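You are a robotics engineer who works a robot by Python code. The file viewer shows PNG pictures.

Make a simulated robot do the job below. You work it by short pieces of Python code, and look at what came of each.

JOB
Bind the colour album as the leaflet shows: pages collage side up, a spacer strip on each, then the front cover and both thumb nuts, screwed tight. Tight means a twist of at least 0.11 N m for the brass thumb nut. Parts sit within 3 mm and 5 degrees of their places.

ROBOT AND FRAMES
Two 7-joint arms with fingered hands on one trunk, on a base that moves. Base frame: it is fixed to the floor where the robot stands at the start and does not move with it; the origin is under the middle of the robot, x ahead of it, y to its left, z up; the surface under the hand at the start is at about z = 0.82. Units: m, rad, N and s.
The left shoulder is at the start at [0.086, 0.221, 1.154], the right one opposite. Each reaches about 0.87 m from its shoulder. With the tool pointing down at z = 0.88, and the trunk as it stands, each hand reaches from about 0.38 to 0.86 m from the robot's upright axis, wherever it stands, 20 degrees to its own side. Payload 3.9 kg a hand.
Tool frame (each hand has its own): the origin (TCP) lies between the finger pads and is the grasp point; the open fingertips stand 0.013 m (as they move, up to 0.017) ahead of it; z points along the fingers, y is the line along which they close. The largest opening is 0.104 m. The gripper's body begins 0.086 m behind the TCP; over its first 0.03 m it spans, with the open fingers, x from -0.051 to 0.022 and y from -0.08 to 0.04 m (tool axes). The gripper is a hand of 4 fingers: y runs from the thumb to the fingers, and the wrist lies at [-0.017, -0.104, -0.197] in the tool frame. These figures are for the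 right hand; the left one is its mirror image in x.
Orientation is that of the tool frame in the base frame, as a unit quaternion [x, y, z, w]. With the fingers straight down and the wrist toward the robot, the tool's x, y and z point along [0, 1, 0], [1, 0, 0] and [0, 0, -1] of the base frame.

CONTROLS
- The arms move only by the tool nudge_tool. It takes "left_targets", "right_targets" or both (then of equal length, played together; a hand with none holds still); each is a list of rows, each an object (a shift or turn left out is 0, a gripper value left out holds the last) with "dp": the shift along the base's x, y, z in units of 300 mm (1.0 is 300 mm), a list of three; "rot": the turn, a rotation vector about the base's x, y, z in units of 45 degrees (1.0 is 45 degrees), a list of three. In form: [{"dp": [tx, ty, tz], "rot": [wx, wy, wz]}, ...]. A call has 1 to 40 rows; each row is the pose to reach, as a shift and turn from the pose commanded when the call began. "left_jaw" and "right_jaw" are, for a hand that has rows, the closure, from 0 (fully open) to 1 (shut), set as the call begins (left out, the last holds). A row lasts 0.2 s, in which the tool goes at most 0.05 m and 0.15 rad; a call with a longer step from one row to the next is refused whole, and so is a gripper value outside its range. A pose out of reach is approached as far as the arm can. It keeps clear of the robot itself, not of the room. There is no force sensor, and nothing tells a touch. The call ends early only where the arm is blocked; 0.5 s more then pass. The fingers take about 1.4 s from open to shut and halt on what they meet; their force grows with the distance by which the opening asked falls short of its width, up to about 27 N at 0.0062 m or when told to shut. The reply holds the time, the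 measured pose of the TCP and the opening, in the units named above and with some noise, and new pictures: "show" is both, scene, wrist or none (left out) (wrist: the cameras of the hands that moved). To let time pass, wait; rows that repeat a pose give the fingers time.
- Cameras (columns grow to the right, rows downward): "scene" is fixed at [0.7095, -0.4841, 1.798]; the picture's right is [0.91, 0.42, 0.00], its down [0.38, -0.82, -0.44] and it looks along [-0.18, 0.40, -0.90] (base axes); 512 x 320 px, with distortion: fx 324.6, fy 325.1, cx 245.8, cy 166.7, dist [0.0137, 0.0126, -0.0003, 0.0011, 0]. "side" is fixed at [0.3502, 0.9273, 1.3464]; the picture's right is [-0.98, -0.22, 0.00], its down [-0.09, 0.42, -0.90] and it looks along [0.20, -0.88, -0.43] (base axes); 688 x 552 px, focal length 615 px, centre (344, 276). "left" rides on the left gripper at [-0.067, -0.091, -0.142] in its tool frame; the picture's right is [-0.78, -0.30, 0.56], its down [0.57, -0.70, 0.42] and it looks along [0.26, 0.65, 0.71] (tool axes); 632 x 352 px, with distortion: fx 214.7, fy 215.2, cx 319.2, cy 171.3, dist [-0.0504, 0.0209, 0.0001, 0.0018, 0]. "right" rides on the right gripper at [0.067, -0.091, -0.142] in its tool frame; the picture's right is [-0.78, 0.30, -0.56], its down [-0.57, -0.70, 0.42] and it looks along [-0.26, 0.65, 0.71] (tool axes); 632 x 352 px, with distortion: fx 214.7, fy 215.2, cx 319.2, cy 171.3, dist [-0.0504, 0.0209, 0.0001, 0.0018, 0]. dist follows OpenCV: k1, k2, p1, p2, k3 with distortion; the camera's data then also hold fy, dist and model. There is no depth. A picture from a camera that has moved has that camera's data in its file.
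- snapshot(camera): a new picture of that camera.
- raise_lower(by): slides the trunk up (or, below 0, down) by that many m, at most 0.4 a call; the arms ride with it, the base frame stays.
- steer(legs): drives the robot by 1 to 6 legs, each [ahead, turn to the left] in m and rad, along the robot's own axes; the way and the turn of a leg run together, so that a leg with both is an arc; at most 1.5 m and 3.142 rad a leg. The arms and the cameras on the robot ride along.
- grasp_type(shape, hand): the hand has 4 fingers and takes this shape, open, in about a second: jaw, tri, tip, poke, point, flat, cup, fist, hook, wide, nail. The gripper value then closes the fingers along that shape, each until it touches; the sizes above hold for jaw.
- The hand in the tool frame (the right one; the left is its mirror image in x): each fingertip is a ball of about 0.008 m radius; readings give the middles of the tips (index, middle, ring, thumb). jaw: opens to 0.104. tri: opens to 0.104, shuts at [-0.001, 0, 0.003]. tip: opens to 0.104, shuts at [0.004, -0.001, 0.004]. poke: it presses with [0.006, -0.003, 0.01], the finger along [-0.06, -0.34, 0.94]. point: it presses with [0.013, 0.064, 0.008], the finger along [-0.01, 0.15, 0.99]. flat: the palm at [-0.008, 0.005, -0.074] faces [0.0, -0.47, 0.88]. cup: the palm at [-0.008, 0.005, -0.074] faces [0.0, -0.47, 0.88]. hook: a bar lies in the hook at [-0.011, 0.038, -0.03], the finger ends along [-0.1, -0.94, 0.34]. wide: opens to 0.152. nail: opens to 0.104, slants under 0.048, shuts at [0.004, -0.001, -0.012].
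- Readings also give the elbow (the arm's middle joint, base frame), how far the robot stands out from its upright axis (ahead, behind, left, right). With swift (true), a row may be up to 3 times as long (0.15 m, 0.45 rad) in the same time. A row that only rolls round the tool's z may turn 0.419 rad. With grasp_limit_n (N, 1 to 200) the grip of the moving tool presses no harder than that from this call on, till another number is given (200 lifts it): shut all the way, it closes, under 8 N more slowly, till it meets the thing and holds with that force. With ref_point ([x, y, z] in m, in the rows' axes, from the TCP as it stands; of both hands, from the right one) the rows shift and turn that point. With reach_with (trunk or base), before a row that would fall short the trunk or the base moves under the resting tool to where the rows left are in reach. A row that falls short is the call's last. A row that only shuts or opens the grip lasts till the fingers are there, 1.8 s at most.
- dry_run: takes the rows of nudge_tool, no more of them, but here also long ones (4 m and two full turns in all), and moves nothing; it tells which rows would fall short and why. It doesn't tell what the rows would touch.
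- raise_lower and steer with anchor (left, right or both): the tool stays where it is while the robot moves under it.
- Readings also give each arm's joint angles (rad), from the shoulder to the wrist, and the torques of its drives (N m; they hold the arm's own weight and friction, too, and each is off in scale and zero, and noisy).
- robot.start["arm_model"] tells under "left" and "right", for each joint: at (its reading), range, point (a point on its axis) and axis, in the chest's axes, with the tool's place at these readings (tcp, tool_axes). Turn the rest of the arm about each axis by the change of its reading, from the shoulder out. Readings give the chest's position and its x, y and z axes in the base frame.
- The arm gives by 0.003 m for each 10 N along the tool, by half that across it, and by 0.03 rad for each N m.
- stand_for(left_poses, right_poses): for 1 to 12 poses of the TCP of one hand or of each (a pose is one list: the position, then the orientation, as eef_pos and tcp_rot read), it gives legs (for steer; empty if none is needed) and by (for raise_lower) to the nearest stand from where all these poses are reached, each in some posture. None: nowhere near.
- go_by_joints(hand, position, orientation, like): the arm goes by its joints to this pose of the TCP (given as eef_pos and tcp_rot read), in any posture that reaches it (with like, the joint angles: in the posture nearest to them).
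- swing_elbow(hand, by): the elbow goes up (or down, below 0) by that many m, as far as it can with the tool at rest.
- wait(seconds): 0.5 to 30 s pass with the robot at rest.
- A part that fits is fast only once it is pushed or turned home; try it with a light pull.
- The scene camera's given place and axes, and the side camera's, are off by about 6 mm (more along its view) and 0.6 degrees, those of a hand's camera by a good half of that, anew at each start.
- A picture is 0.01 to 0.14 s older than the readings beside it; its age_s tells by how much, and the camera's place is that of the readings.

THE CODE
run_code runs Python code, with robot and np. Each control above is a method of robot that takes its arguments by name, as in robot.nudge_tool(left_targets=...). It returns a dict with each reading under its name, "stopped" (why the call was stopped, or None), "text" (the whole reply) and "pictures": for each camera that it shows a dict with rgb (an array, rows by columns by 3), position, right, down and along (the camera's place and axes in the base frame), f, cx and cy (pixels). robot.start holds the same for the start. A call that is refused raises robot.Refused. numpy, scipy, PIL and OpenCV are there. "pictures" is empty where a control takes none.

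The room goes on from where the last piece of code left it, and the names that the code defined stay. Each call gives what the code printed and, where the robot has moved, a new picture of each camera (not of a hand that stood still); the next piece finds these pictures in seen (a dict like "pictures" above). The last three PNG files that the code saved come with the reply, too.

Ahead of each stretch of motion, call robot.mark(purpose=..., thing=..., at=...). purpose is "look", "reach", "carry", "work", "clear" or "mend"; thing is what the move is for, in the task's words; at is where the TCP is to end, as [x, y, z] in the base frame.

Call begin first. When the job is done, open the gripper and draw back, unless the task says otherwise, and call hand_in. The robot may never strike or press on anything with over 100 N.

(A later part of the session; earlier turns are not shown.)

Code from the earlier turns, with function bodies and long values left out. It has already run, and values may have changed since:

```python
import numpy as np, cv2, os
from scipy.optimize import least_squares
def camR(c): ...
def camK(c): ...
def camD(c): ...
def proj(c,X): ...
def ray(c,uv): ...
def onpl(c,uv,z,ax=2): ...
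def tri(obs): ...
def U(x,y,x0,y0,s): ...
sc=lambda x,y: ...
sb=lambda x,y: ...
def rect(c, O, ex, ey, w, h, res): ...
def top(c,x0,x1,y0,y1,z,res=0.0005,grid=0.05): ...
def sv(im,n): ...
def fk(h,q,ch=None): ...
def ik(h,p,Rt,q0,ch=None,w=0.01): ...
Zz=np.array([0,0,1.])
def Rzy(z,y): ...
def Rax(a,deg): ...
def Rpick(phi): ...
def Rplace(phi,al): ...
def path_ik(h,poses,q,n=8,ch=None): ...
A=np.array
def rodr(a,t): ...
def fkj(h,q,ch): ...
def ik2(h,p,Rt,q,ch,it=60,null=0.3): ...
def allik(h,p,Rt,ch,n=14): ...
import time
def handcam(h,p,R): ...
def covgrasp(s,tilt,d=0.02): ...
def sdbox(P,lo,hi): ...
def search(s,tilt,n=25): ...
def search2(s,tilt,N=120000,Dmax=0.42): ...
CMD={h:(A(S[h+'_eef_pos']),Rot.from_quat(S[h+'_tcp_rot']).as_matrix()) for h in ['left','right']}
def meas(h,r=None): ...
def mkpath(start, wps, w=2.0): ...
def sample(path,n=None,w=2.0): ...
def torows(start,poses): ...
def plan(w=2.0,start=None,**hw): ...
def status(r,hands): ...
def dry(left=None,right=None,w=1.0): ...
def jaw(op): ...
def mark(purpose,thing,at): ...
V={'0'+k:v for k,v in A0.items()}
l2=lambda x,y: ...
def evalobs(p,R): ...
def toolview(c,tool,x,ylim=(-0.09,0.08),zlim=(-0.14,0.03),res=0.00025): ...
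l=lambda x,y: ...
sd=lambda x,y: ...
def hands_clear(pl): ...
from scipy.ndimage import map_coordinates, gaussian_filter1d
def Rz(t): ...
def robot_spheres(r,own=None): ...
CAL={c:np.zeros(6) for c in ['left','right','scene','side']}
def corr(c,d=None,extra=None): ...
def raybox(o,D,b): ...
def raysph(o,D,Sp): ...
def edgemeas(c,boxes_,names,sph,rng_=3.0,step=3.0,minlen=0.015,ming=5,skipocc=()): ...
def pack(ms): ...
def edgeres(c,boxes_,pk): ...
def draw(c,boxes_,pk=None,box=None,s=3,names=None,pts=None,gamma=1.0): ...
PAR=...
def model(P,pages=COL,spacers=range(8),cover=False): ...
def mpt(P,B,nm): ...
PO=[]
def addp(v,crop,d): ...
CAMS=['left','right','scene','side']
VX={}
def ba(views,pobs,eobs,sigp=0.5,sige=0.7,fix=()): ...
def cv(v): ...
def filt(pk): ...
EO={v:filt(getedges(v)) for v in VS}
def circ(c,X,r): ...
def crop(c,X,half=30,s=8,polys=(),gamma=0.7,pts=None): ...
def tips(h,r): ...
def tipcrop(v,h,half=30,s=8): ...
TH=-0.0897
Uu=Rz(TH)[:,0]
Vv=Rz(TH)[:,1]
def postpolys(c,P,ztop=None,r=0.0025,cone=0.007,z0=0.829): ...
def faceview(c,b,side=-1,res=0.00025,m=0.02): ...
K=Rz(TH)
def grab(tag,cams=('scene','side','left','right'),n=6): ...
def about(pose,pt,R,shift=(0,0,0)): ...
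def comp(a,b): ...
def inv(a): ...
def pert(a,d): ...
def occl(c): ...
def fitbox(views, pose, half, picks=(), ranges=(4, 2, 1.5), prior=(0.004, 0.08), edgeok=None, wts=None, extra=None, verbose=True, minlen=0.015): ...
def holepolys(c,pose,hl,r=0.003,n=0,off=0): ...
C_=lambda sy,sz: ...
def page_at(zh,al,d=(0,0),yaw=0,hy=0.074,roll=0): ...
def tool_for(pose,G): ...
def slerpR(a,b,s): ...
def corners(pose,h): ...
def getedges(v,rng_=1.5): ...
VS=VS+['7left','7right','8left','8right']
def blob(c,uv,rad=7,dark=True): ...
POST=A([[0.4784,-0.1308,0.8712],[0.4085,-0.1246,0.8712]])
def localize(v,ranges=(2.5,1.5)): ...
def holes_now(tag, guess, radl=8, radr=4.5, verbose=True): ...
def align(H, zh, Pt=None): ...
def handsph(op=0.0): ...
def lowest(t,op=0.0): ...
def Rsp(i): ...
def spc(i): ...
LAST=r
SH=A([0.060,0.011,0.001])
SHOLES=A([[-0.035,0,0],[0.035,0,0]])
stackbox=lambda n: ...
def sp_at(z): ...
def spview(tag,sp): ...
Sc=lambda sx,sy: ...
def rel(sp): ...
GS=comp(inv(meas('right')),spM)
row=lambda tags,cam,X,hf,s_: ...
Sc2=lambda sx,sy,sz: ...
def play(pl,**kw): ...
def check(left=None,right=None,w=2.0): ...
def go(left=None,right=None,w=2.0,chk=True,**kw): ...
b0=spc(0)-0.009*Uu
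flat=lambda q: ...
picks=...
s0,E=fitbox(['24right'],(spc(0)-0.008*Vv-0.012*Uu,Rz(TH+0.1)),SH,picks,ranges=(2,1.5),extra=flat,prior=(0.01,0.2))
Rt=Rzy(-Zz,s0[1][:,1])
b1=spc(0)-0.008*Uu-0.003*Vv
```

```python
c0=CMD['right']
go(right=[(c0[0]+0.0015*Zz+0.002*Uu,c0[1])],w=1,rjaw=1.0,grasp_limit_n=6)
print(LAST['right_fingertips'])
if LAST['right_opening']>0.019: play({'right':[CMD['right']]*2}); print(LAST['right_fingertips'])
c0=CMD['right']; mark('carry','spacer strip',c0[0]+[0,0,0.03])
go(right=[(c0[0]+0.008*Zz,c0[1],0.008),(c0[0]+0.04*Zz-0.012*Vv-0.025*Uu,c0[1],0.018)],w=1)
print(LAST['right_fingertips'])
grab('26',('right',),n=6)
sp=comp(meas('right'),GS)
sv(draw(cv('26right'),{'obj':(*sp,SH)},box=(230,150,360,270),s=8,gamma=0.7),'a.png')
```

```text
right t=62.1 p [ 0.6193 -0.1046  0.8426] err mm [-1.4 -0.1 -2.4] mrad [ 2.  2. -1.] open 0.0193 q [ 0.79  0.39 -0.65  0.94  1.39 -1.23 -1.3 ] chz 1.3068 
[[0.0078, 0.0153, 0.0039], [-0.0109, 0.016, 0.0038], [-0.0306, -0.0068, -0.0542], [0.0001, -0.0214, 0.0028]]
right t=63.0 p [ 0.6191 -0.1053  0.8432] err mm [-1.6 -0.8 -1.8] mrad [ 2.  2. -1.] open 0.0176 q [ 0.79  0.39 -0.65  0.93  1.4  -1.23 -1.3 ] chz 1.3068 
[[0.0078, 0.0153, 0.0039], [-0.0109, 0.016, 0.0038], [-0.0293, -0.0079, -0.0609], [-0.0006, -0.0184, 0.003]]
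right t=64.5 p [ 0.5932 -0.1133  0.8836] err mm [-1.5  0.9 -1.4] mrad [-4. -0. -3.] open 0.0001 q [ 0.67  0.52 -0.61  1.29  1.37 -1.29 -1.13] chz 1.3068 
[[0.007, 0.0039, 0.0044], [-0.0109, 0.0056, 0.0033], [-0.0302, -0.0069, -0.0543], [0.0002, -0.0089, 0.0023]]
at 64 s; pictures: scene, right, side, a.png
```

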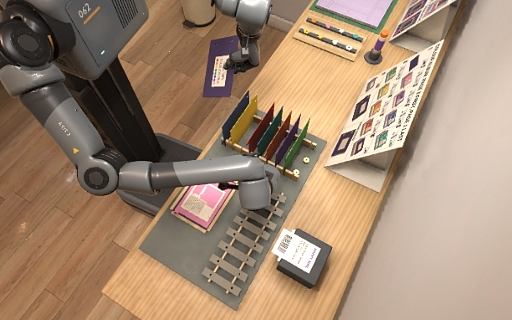

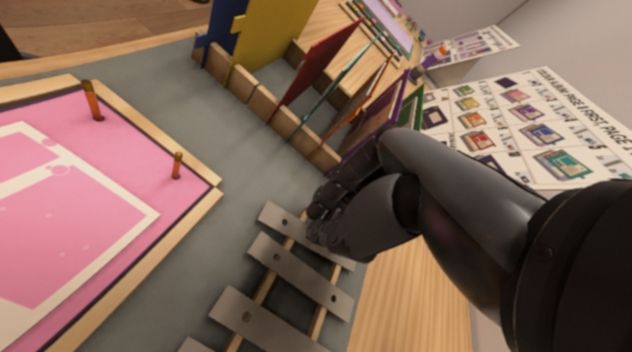

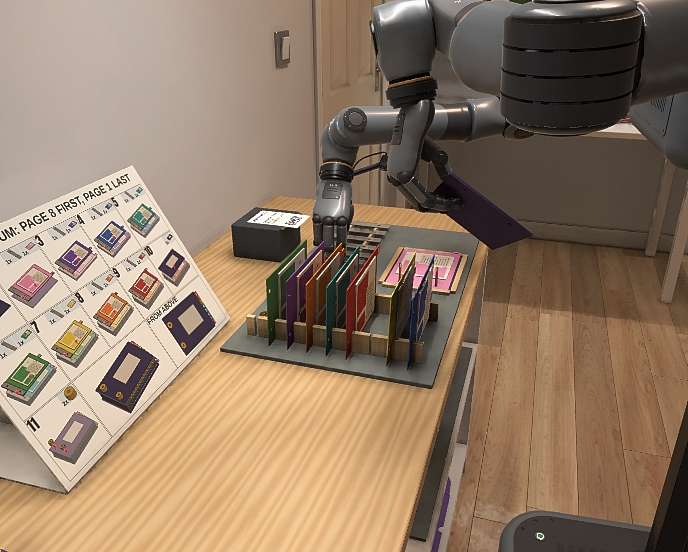

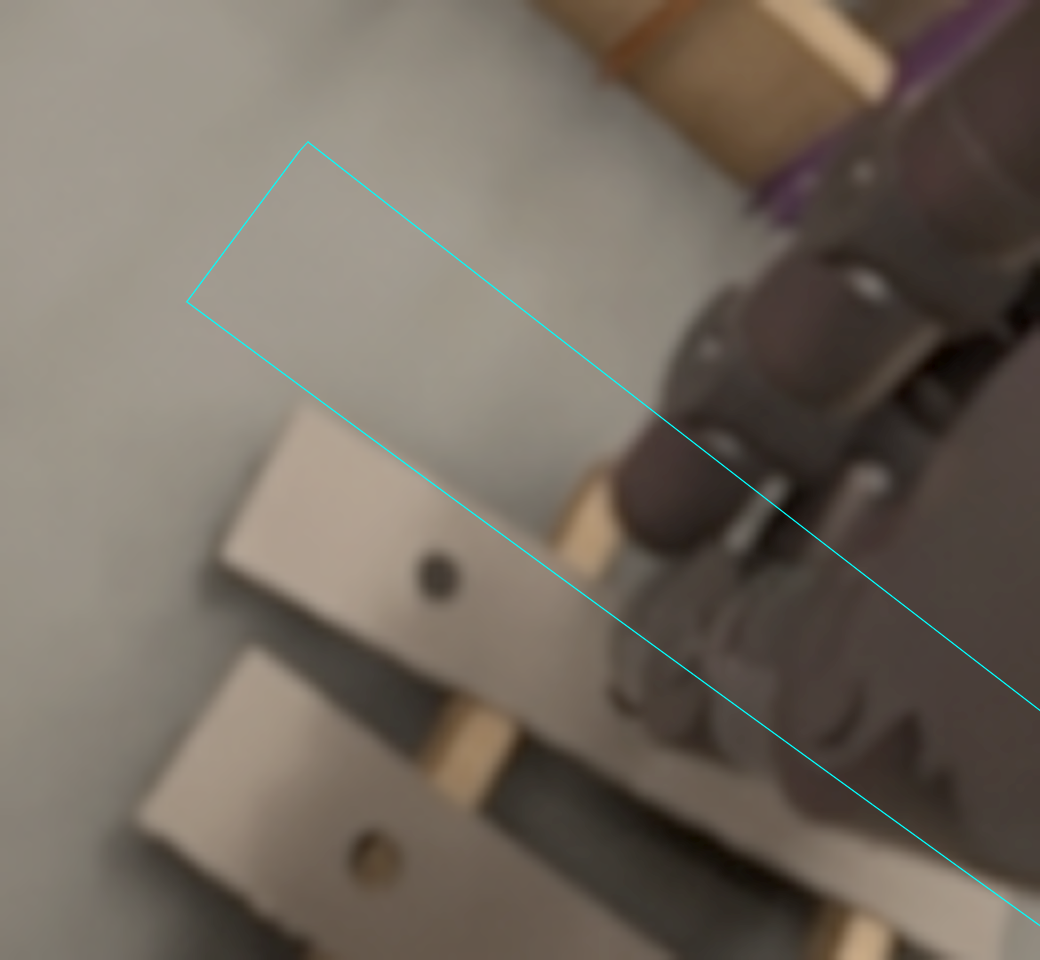

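```python
mark('mend','spacer strip',CMD['right'][0])
r=robot.grasp_type(shape='nail',hand='right'); LAST=r; print(r['right_fingertips'],r['right_opening'])
V['26right']['occ']={'stack':stackbox(1),'obj':(spc(0)-0.008*Vv-0.01*Uu,K,A([0.07,0.018,0.003]))}; print(localize('26right')*1e3)
picks=[('26right',Sc(-1,1),U(303,398,230,150,8)),('26right',Sc(-1,-1),U(218,554,230,150,8)),('26right',SHOLES[0]+[0,0,0.0005],U(437,577,230,150,8))]
s0,E=fitbox(['26right'],s0,SH,picks,ranges=(2,1.5),extra=flat,prior=(0.01,0.2))
print((s0[0]-spc(0))@K*1e3,np.degrees(np.arctan2(s0[1][1,0],s0[1][0,0])-TH))
Rt=Rzy(-Zz,s0[1][:,1]); b1=s0[0]+0.004*s0[1][:,0]+0.022*Zz
go(right=[(b1,Rt,0.006)],rjaw=jaw(0.032),w=1,grasp_limit_n=5)
print(LAST['right_fingertips'],LAST['right_opening'])
grab('27',('right','side','scene'),n=8)
c=cv('27right'); T=tips('right',LAST)
sv(crop(c,meas('right')[0],70,9,[circ(c,t,0.008) for t in T[[0,3]]],gamma=0.55),'a.png')
```

```text
[[0.0119, 0.0551, 0.0037], [-0.0107, -0.0042, -0.0442], [-0.0302, -0.0069, -0.0543], [0.0002, -0.0568, 0.0015]] 0.0953
[ 0.0878  0.5432 -0.5639  0.9774 -0.2473 -1.0222]
{'26right': (65, 0.25)} [[-0.3, 0.1], [0.5, 0.0], [0.0, -0.2]]
[-11.3233  -9.3569  -0.0021] 8.556720232534419
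right t=67.4 p [ 0.6168 -0.1099  0.8582] err mm [-2.   0.2 -1. ] mrad [ 6. -4. -6.] open 0.0324 q [ 0.78  0.42 -0.63  0.99  1.4  -1.28 -1.31] chz 1.3068 
[[0.0096, 0.0224, -0.0115], [-0.0106, -0.0046, -0.0466], [-0.0302, -0.0069, -0.0543], [0.0016, -0.0268, -0.0133]] 0.0324
at 67 s; pictures: scene, right, side, a.png
```

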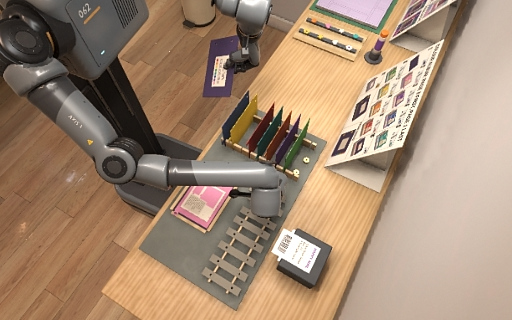

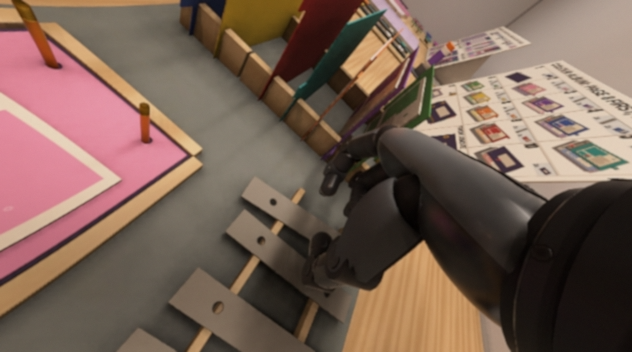

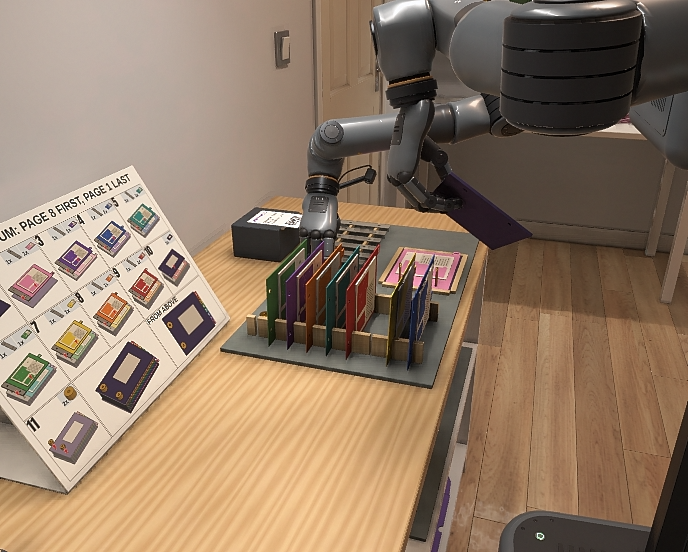

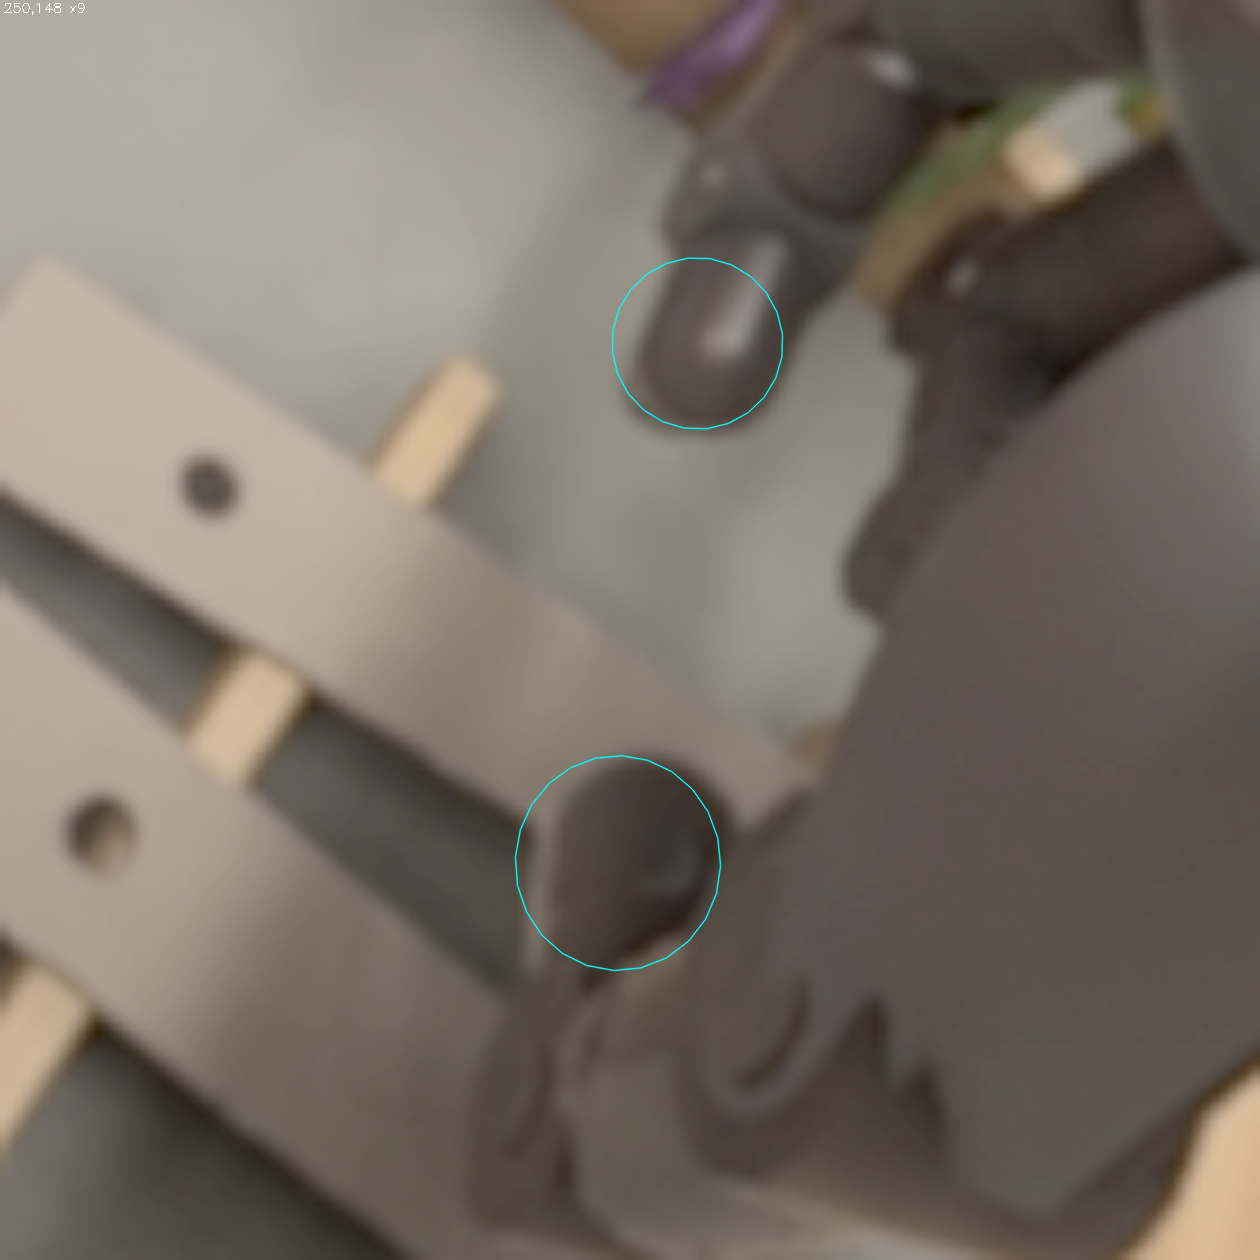

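```python
c=cv('27right'); p,R=meas('right')
def ontool(c,uv,x,tool):
    d=ray(c,uv)[0]@tool[1]; o=(c['position']-tool[0])@tool[1]; return o+d*(x-o[0])/d[0]
print('thumb DIP',ontool(c,U(520,1090,250,148,9),0.011,(p,R)),'index DIP',ontool(c,U(712,178,250,148,9),0.018,(p,R)))
sv(np.hstack([toolview(c,(p,R),0.0016,ylim=(-0.06,0.06),zlim=(-0.06,0.03),res=0.00015),toolview(c,(p,R),0.0096,ylim=(-0.06,0.06),zlim=(-0.06,0.03),res=0.00015)]),'a.png')
sv(crop(cv('27side'),p,35,14,[circ(cv('27side'),t,0.008) for t in T[[0,3]]]),'b.png')
```

```text
thumb DIP [ 0.011  -0.0507 -0.0279] index DIP [ 0.018   0.0321 -0.0203]
at 67 s; pictures: a.png, b.png
```

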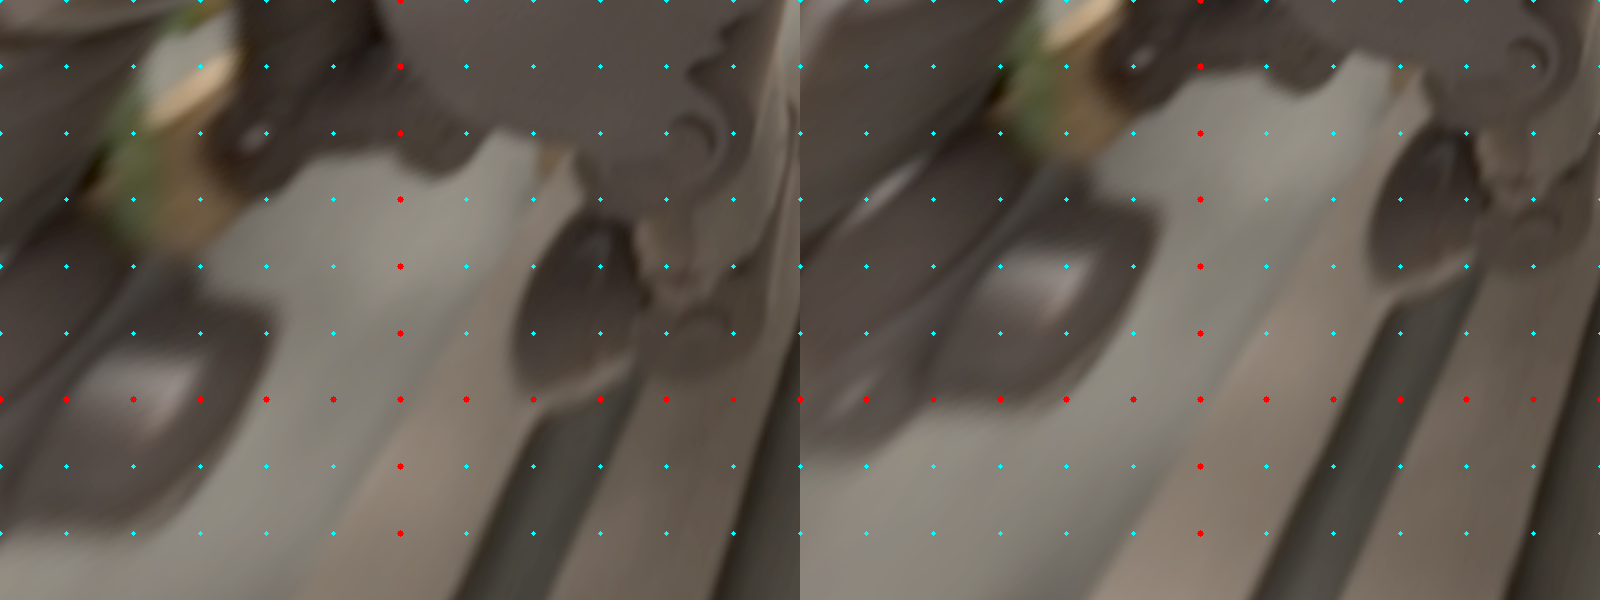

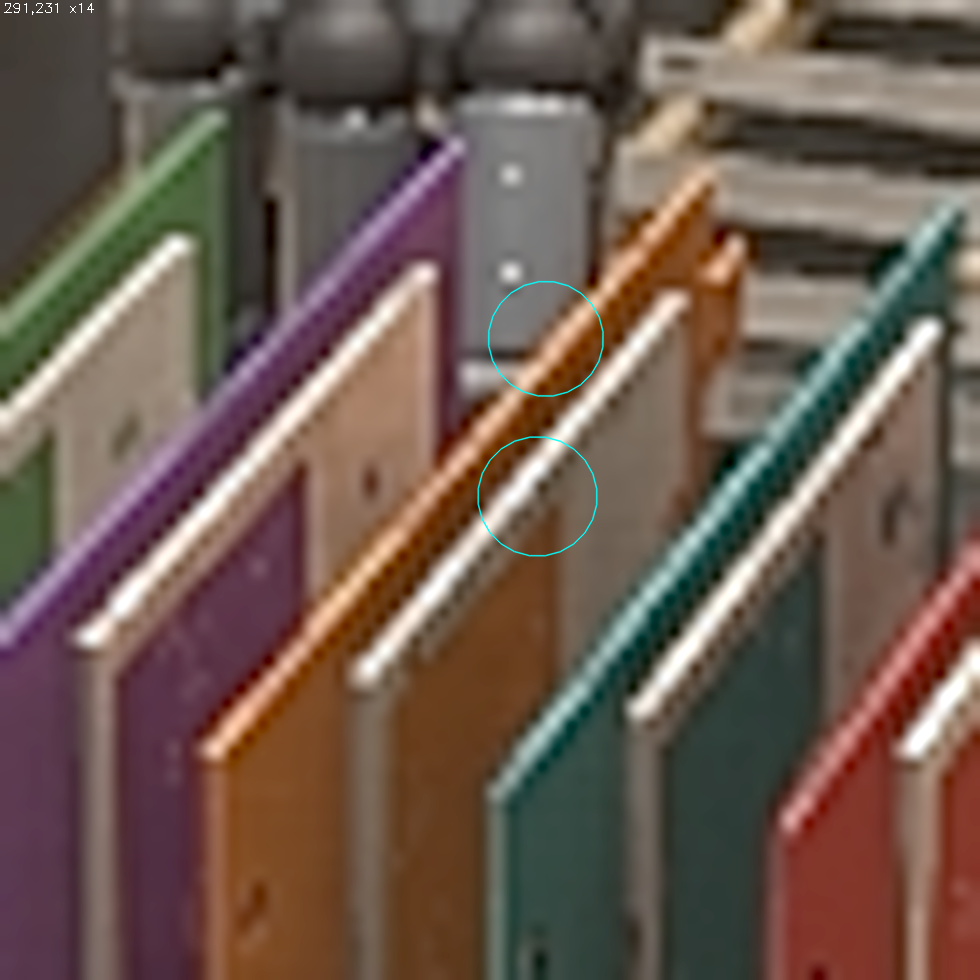

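```python
Rn=Rzy(-Zz,Rz(np.radians(-5))@s0[1][:,1])
thumbT=A([0.002,-0.0233,-0.0133])
def nailpose(y,h):  # thumb centre at strip y, h over the strip top
    X=s0[0]+0.004*s0[1][:,0]+y*s0[1][:,1]; X[2]=PAR['sz']+h
    return (X-Rn@thumbT+[0.0015,0,0.0015],Rn)
mark('reach','spacer strip',nailpose(-0.012,0.0055)[0])
go(right=[(*nailpose(-0.017,0.016),0.005),(*nailpose(-0.016,0.008),0.004),(*nailpose(-0.012,0.0055),0.002)],rjaw=jaw(0.025),w=1)
print(LAST['right_fingertips'],(tips('right',LAST)[[0,3]]-s0[0])@s0[1]*1e3)
grab('28',('right',),n=5)
play({'right':[CMD['right']]*2},rjaw=1.0,grasp_limit_n=5)
print(LAST['right_fingertips'],(tips('right',LAST)[[0,3]]-s0[0])@s0[1]*1e3)
grab('29',('right',),n=5)
sv(np.hstack([draw(cv(v),{'obj':(*s0,SH),'s1':model(PAR)['s1']},box=(215,150,375,320),s=5,gamma=0.6) for v in ('28right','29right')]),'a.png')
```

```text
right t=69.8 p [ 0.6215 -0.0987  0.8331] err mm [-2.1  0.2  1.2] mrad [-4. -2. -2.] open 0.0255 q [ 0.79  0.36 -0.64  0.9   1.37 -1.19 -1.28] chz 1.3073 
[[0.0088, 0.0183, -0.0123], [-0.0115, -0.0024, -0.0448], [-0.0302, -0.0069, -0.0543], [0.0011, -0.0221, -0.0143]] [[  0.2559  30.3063   8.13  ]
 [  4.3049 -10.6121  10.3063]]
right t=72.0 p [ 0.6219 -0.0989  0.8336] err mm [-1.7 -0.   1.7] mrad [-2. -2. -2.] open 0.0069 q [ 0.79  0.36 -0.64  0.9   1.37 -1.19 -1.28] chz 1.3073 
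[[0.0079, 0.007, -0.011], [-0.0111, -0.003, -0.0508], [-0.0291, -0.0067, -0.0603], [0.0009, -0.017, -0.0139]] [[ 0.5286 18.7205  7.3911]
 [ 5.3467 -5.8035 10.3525]]
at 72 s; pictures: scene, right, side, a.png
```

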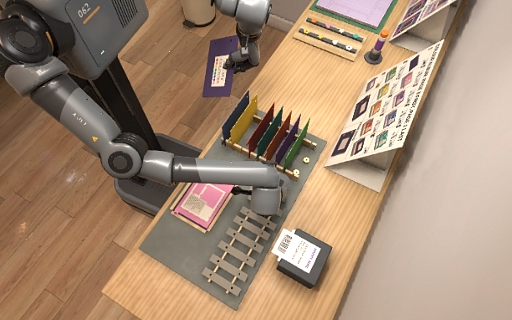

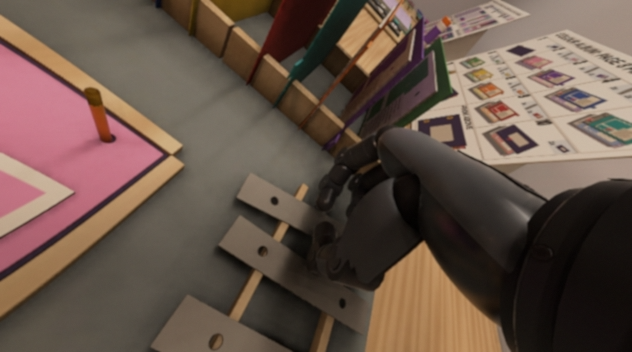

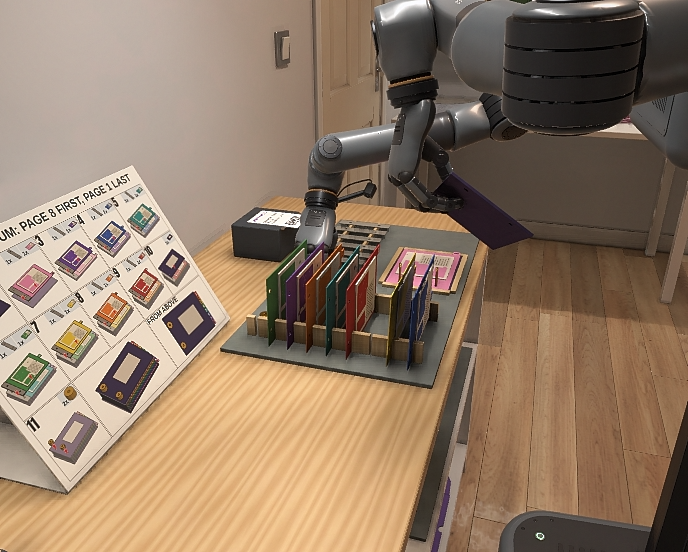

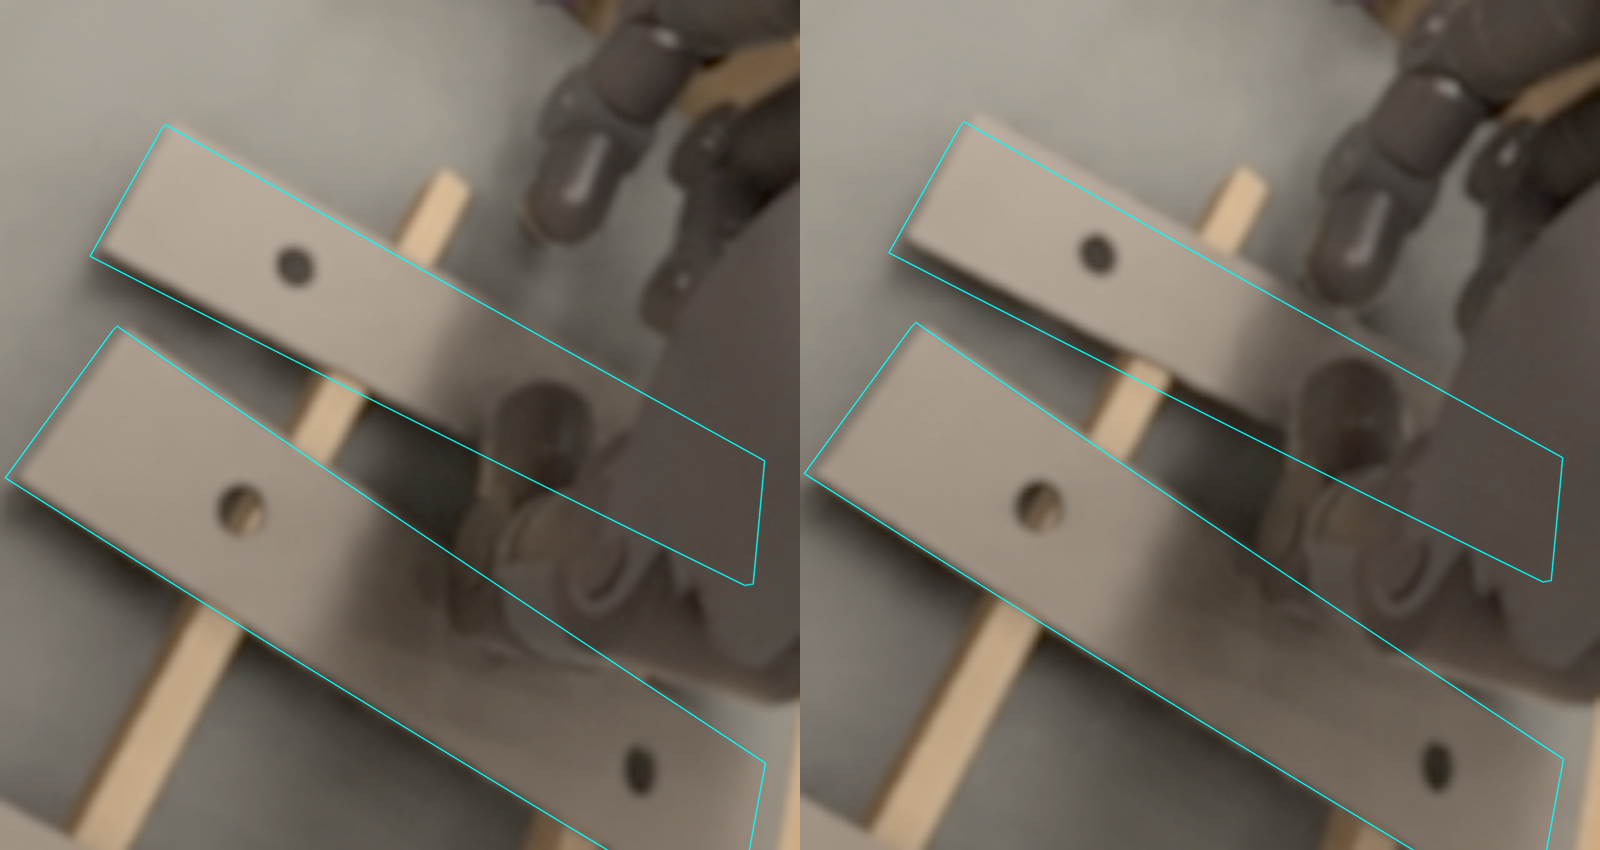

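```python
c0=CMD['right']; mark('mend','spacer strip',c0[0]+[0,0,0.03])
go(right=[(c0[0]+0.008*Zz,c0[1],0.003),(c0[0]+0.034*Zz-0.022*Vv,Rzy(-Zz,s0[1][:,1]),0.015)],rjaw=jaw(0.03),w=1)
r=robot.grasp_type(shape='tri',hand='right'); LAST=r
grab('30',('right',),n=6)
V['30right']['occ']={'stack':stackbox(1),'obj':(s0[0],s0[1],A([0.065,0.016,0.003]))}; print(localize('30right')*1e3)
s0b,E=fitbox(['30right'],(s0[0]+0.003*Vv,s0[1]),SH,(),ranges=(4,2,1.5),extra=flat,prior=(0.01,0.2))
print((s0b[0]-spc(0))@K*1e3,np.degrees(np.arctan2(s0b[1][1,0],s0b[1][0,0])-TH))
sv(draw(cv('30right'),{'obj':(*s0b,SH),'s1':model(PAR)['s1']},E['30right'],box=(215,140,385,310),s=5,gamma=0.7),'a.png')
```

```text
right t=73.7 p [ 0.621  -0.1206  0.8649] err mm [-0.7  0.2 -1. ] mrad [-2. -2. -4.] open 0.0306 q [ 0.78  0.43 -0.62  1.    1.4  -1.3  -1.31] chz 1.3069 
[ 0.8395  0.6637  0.1827  1.1777  0.3393 -1.4353]
{'30right': (83, 0.28)} []
[-11.0976  -5.7771  -0.0126] 9.561811153994578
at 75 s; pictures: scene, right, side, a.png
```

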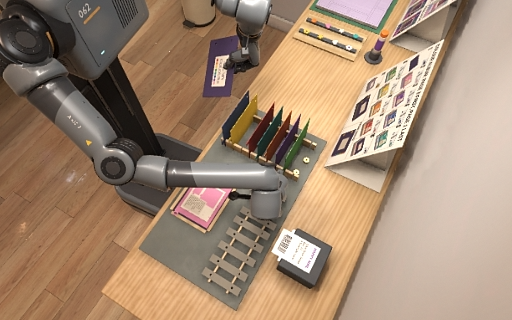

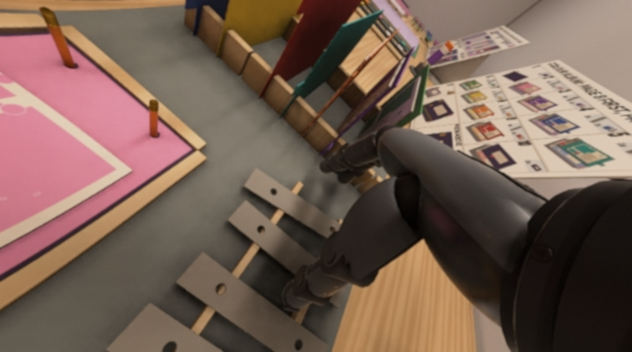

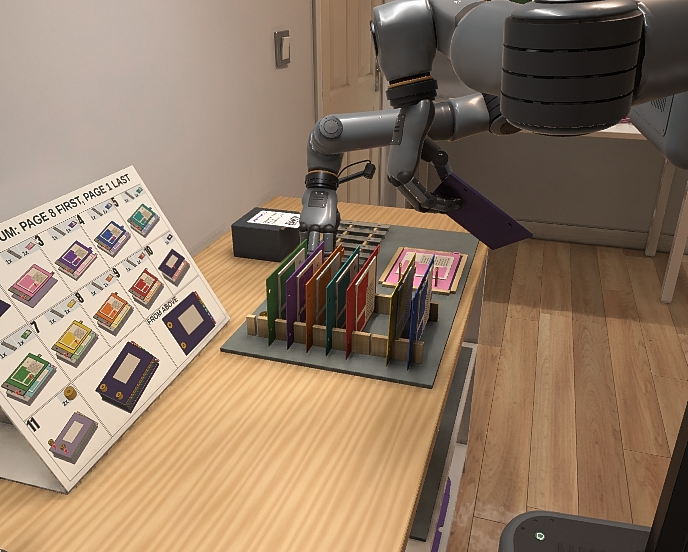

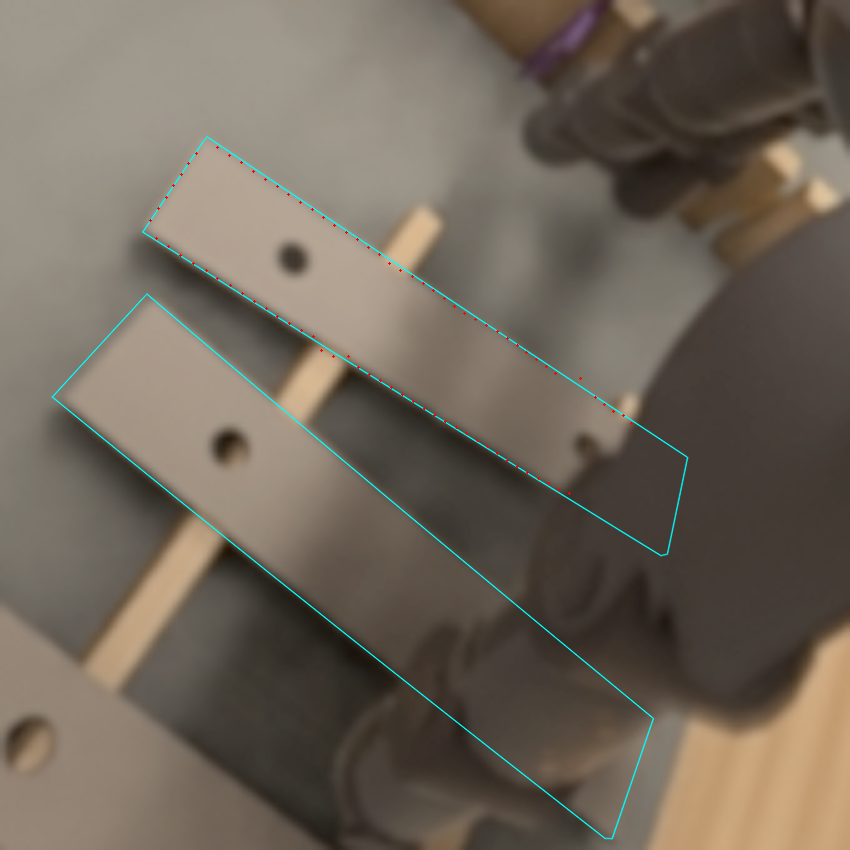

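```python
s0=s0b; Rt=Rzy(-Zz,s0[1][:,1])
b1=s0[0]+0.005*s0[1][:,0]+0.002*s0[1][:,1]+[0.0015,0,0]; b1[2]=0.8422
mark('reach','spacer strip',b1)
go(right=[(b1+0.018*Zz,Rt,0.004),(b1+0.006*Zz,Rt,0.007),(b1,Rt,0.004)],rjaw=jaw(0.028),w=1)
print(LAST['right_fingertips'],(tips('right',LAST)[[0,1,3]]-s0[0])@s0[1]*1e3)
```

```text
right t=77.8 p [ 0.6205 -0.1036  0.841 ] err mm [-1.2  0.8 -1.2] mrad [ 0. -2. -3.] open 0.0283 q [ 0.82  0.36 -0.64  0.87  1.4  -1.26 -1.38] chz 1.3069 
[[0.0088, 0.0226, 0.0039], [-0.0111, 0.0222, 0.004], [-0.0294, -0.0071, -0.0541], [0.0001, -0.0225, 0.0032]] [[ -3.3143  25.436   -0.085 ]
 [ 16.5845  24.9734  -0.1456]
 [  5.2424 -19.6911   0.631 ]]
at 78 s; pictures: scene, right, side
```

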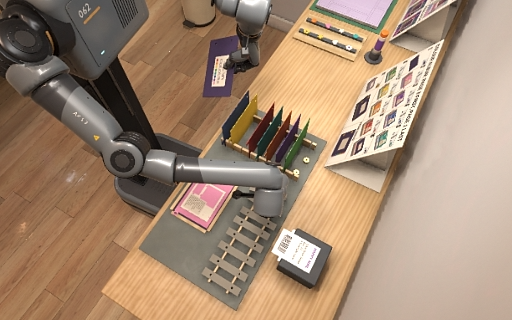

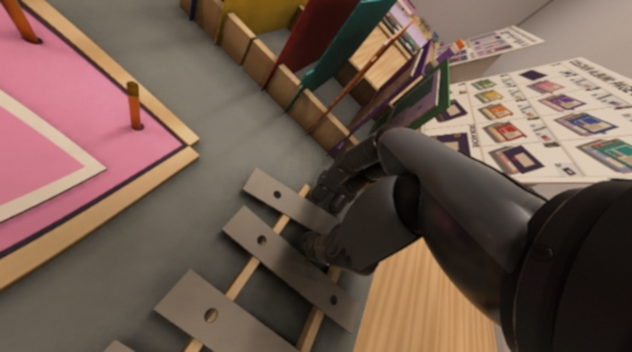

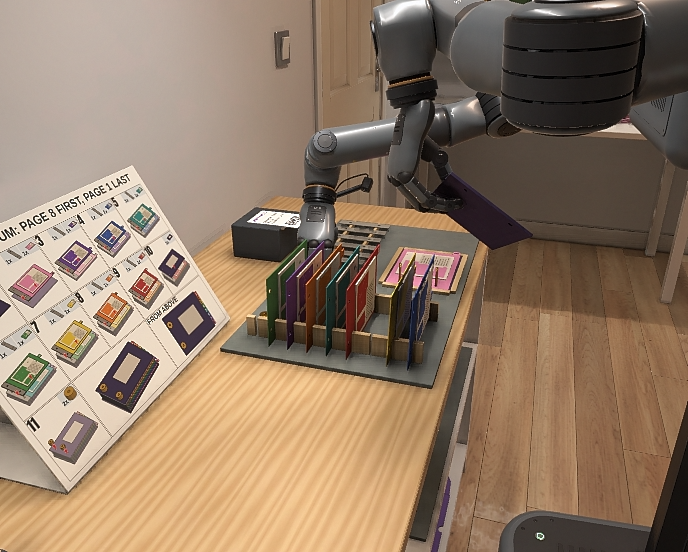

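```python
play({'right':[CMD['right']]*2},rjaw=1.0,grasp_limit_n=4)
print(LAST['right_fingertips'])
c0=CMD['right']; mark('carry','spacer strip',c0[0]+[0,0,0.012])
go(right=[(c0[0]+0.012*Zz,c0[1],0.006)],w=1)
print(LAST['right_fingertips'])
grab('31',('right',),n=6)
sp=comp(meas('right'),GS)
sv(draw(cv('31right'),{'obj':(*sp,SH)},box=(230,150,360,270),s=8,gamma=0.7),'a.png')
```

```text
right t=79.3 p [ 0.6207 -0.1041  0.8411] err mm [-1.   0.3 -1.1] mrad [-2. -2. -3.] open 0.0178 q [ 0.82  0.36 -0.64  0.87  1.4  -1.26 -1.38] chz 1.3069 
[[0.0074, 0.0155, 0.0041], [-0.0108, 0.0156, 0.0038], [-0.0296, -0.0074, -0.0611], [0.0005, -0.0188, 0.0033]]
right t=80.5 p [ 0.6205 -0.1038  0.8518] err mm [-1.2  0.6 -2.4] mrad [-2. -2. -3.] open 0.0178 q [ 0.81  0.38 -0.63  0.92  1.39 -1.28 -1.35] chz 1.3069 
[[0.0074, 0.0155, 0.0041], [-0.0108, 0.0156, 0.0038], [-0.0297, -0.006, -0.0602], [0.0005, -0.0188, 0.0033]]
at 80 s; pictures: scene, right, side, a.png
```

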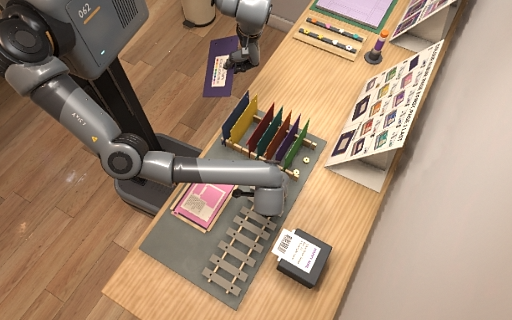

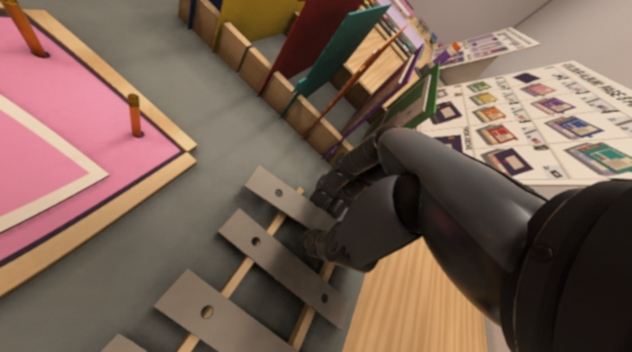

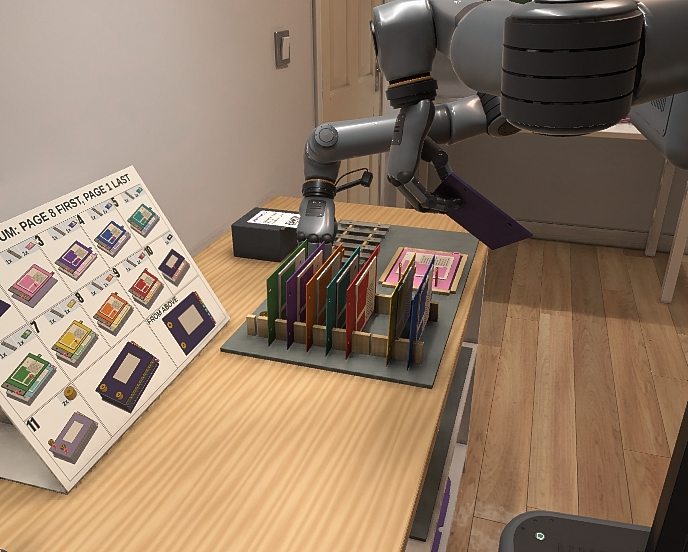

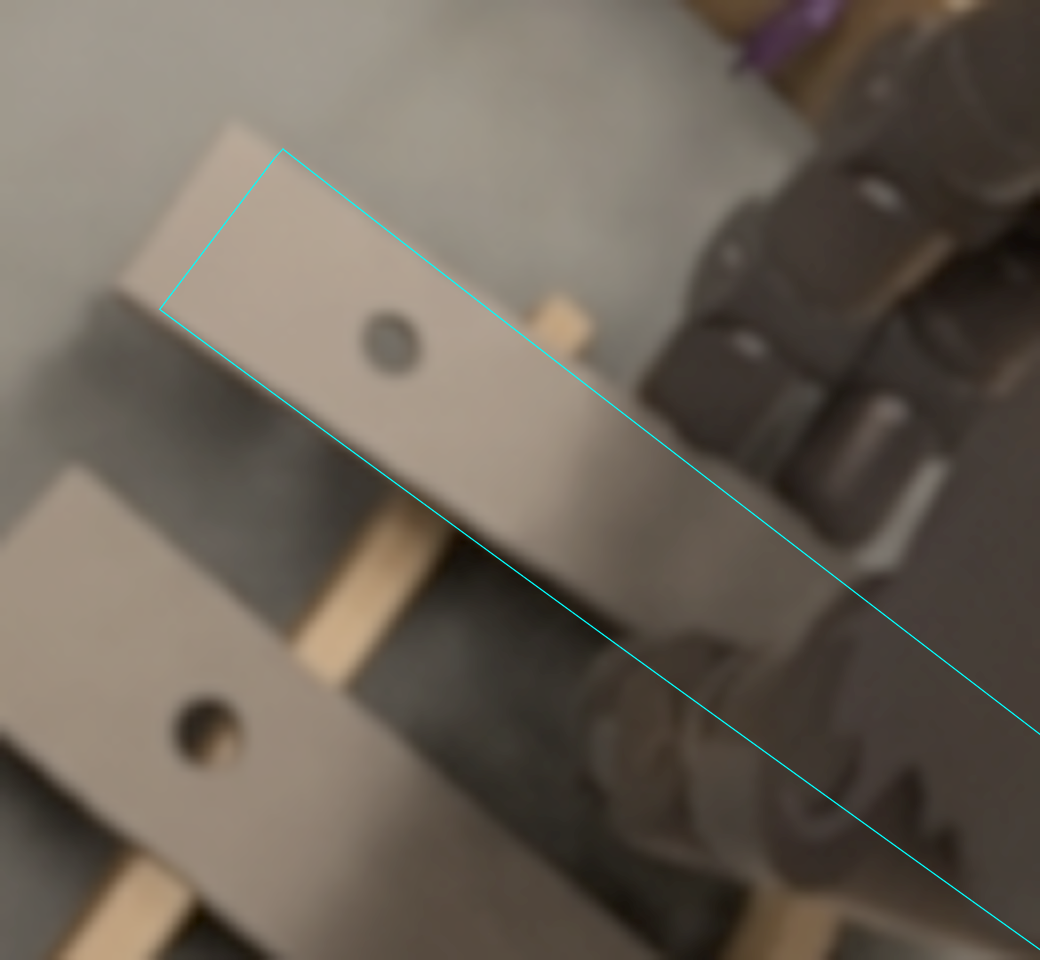

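```python
V['12right']['occ']={'stack':stackbox(1)}; V['12left']['occ']={'stack':stackbox(1)}
V['14right']['occ']={'stack':stackbox(1)}
new=['12right','12left','13right','14right','17right','17left','20right','21right','21left','24right','26right','30right']
for v in new:
    localize(v); EO[v]=getedges(v,1.5)
VS=VS+new
t0=time.time(); s=ba(VS,PO,EO,sigp=0.4,sige=1.5,fix=('st',)); print(time.time()-t0)
print({k:round(float(v),4) for k,v in PAR.items()}); print({c:(CAL[c]*1e3).round(1) for c in CAMS}); print({c:(VX[c]*1e3).round(1).tolist() for c in VS if c in VX})
```

```text
{'0left': (501, 0.27), '0right': (503, 0.14), '1right': (475, 0.16), '2left': (252, 0.1), '3left': (135, 0.1), '4left': (350, 0.16), '4right': (440, 0.25), '1scene': (262, 0.11), '4scene': (325, 0.12), '1side': (447, 0.25), '7left': (199, 0.12), '7right': (167, 0.23), '8left': (191, 0.21), '8right': (473, 0.09), '12right': (394, 0.12), '12left': (177, 0.11), '13right': (374, 0.2), '14right': (237, 0.23), '17right': (189, 0.26), '17left': (157, 0.12), '20right': (190, 0.23), '21right': (215, 0.2), '21left': (137, 0.12), '24right': (305, 0.3), '26right': (270, 0.13), '30right': (289, 0.35)}
32.909594774246216
{'zm': 0.8279, 'mx': 0.5277, 'my': -0.1351, 'mt': -0.0923, 'mw': 0.3383, 'ml': 0.6189, 'jx': 0.4364, 'jy': -0.2019, 'jt': -0.0913, 'jw': 0.1281, 'jl': 0.1781, 'rw': 0.0094, 'rh': 0.0059, 'px': 0.4174, 'py': 0.0758, 'pt': -0.0912, 'pitch': 0.032, 'pw': 0.169, 'ph': 0.1179, 'pth': 0.0011, 'sz': 0.8385, 'sl': 0.12, 'sw': 0.022, 'st': 0.002, 'sx0': 0.6269, 'sy0': -0.1022, 'sa0': -0.0919, 'sx1': 0.622, 'sy1': -0.1486, 'sa1': -0.0926, 'sx2': 0.6194, 'sy2': -0.1972, 'sa2': -0.0925, 'sx3': 0.613, 'sy3': -0.2325, 'sa3': -0.091, 'sx4': 0.6095, 'sy4': -0.2754, 'sa4': -0.0923, 'sx5': 0.6051, 'sy5': -0.3209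, 'sa5': -0.0934, 'sx6': 0.6006, 'sy6': -0.3664, 'sa6': -0.0922, 'sx7': 0.5984, 'sy7': -0.4087, 'sa7': -0.0905}
{'left': array([ 1.4, -0.3,  2.4, -3.5,  7.9, -1.2]), 'right': array([-4.2, -2.9, -0. ,  4. ,  9.5, -2.6]), 'scene': array([ 0.6, -1.9, -1.9, -1.3,  0.7,  0.2]), 'side': array([-2.5,  5.4, -2.6,  3.6,  1. ,  2.9])}
{'0left': [-0.2, -0.1, 1.0, 0.4, 0.5, 0.6], '0right': [0.4, 0.6, -0.3, -0.9, -0.0, -0.2], '1right': [0.3, 0.1, -0.2, 0.5, -0.7, -1.8], '2left': [0.5, 0.4, -0.6, -0.8, 0.7, -0.4], '3left': [-0.3, -0.1, 0.1, 0.3, -0.3, 0.2], '4left': [-0.5, 0.7, 0.1, -1.2, -0.7, 0.1], '4right': [-0.2, -0.2, -0.4, -1.4, -0.0, 0.8], '7left': [0.1, -0.6, -0.0, 0.9, 0.2, -1.3], '7right': [0.2, -0.4, 0.1, 0.2, 0.4, 0.2], '8left': [0.1, -0.6, -0.0, 1.0, -0.2, -0.6], '8right': [-0.2, -0.3, 0.3, -0.2, 0.6, -1.1], '12right': [-0.6, 0.1, 0.7, 0.2, -0.1, -1.1], '12left': [0.2, -0.5, -0.2, 0.8, 0.3, -0.7], '13right': [0.1, 0.2, -0.0, 0.4, 0.2, -0.4], '14right': [-0.3, -0.3, 0.0, -0.1, -0.3, 1.1], '17right': [-0.4, -0.2, 0.2, 0.7, -0.3, 0.9], '17left': [0.1, 0.4, -0.1, -0.8, -0.2, 1.2], '20right': [-0.4, -0.6, -0.3, -0.3, 0.8, 1.1], '21right': [-0.7, 0.1, -0.2, -0.1, -0.5, 1.7], '21left': [0.1, 0.4, -0.1, -0.9, -0.0, 0.9], '24right': [0.6, 0.5, 0.1, 0.2, 0.5, -0.4], '26right': [0.2, 0.2, -0.4, 0.5, -0.0, -0.6], '30right': [0.8, 0.2, 0.3, 0.5, 0.3, -0.2]}
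at 80 s; pictures: none, as the robot has not moved
```

```python
def profile_peak(img,uv,N,rng_=2.0):
    T=A([N[1],-N[0]]); tt=np.arange(-rng_-1,rng_+1.01,0.25); G=uv+tt[:,None,None]*N+A([-0.7,0,0.7])[None,:,None]*T
    Pf=cv2.remap(img,G[...,0].astype(np.float32),G[...,1].astype(np.float32),cv2.INTER_CUBIC).mean(1)
    g=np.linalg.norm(gaussian_filter1d(Pf,2.0,axis=0,order=1,mode='nearest'),axis=1)*4
    pk=[j for j in range(4,len(tt)-4) if g[j]>=g[j-1] and g[j]>g[j+1] and g[j]>3]
    if not pk: return None
    j=max(pk,key=lambda j:g[j]); d=0.5*(g[j-1]-g[j+1])/(g[j-1]-2*g[j]+g[j+1]); return uv+N*(tt[j]+0.25*d)
def post_center(c,P,zs,r=0.0023):
    # mean sideways offset (m) of the post outline from P, as seen in this view
    img=c['rgb'].astype(np.float32); d=A([P[0],P[1],0])-c['position']; d[2]=0; a=np.cross(d/np.linalg.norm(d),Zz); out=[]
    for z in zs:
        X=A([P[0],P[1],z]); u0=proj(c,X)[0]
        if not(6<u0[0]<img.shape[1]-6 and 6<u0[1]<img.shape[0]-6): continue
        T=proj(c,X+1e-3*Zz)[0]-u0; T/=np.linalg.norm(T); N=A([-T[1],T[0]]); k=(proj(c,X+1e-3*a)[0]-u0)@N/1e-3
        e=[profile_peak(img,u0+N*k*r*s,N) for s in(-1,1)]
        if e[0] is None or e[1] is None: continue
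        o=[(x-u0)@N/k for x in e]; out.append(((o[0]+o[1])/2,o[1]-o[0]))
    if len(out)<3: return None
    return a,np.median(A(out),0)
for i in range(2):
    rows=[]
    for v in ['12left','12right','13right','14right','21left','21right','24right','26right','30right','7left','2left','7right']:
        o=post_center(cv(v),POST[i],np.arange(0.838,0.860,0.002))
        if o is not None: rows.append((v,o[0],o[1])); print(i,v,(o[0]@K)[:2].round(2),(o[1]*1e3).round(2))
    Aa=A([r_[1][:2] for r_ in rows]); b=A([r_[2][0] for r_ in rows]); sol=least_squares(lambda x:(Aa@x-b)*1e3,np.zeros(2),loss='cauchy',f_scale=0.3,x_scale=1e-3).x
    print('post',i,POST[i][:2]+sol,(np.r_[sol,0]@K*1e3).round(2),((Aa@sol-b)*1e3).round(2))
```

```text
0 12left [-0.99 -0.17] [0.31 4.38]
0 12right [0.87 0.5 ] [-0.13  4.32]
0 13right [0.76 0.65] [-0.35  4.62]
0 14right [0.53 0.85] [-0.67  4.73]
0 21left [-0.99 -0.17] [0.6  6.07]
0 21right [ 0.53 -0.84] [-0.75  4.09]
0 24right [0.69 0.72] [0.28 4.62]
0 26right [0.81 0.59] [0.04 4.51]
0 30right [0.67 0.74] [0.43 4.66]
0 7left [-0.99 -0.17] [-0.06  4.83]
0 2left [ 0.97 -0.25] [-0.49  4.28]
0 7right [-0.03 -1.  ] [1.1  4.36]
post 0 [ 0.478  -0.1302] [-0.4   0.57  0.  ] [-0.01  0.06  0.41  0.95 -0.3   0.05 -0.15 -0.03 -0.28  0.36 -0.04 -1.65]
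1 12left [-0.97  0.24] [0.  4.7]
1 12right [0.74 0.68] [0.21 4.3 ]
1 13right [0.52 0.86] [-0.26  4.87]
1 21left [-0.97  0.24] [-0.33  4.63]
1 21right [ 0.84 -0.54] [-0.68  4.42]
1 24right [0.44 0.9 ] [0.48 4.75]
1 26right [0.5  0.86] [0.45 4.64]
1 30right [0.44 0.9 ] [0.58 4.7 ]
1 7left [-0.97  0.24] [0.3  4.07]
post 1 [ 0.4085 -0.124 ] [-0.09  0.56  0.  ] [ 0.21  0.1   0.69  0.54  0.31 -0.02 -0.01 -0.12 -0.08]
at 80 s; pictures: none, as the robot has not moved
```

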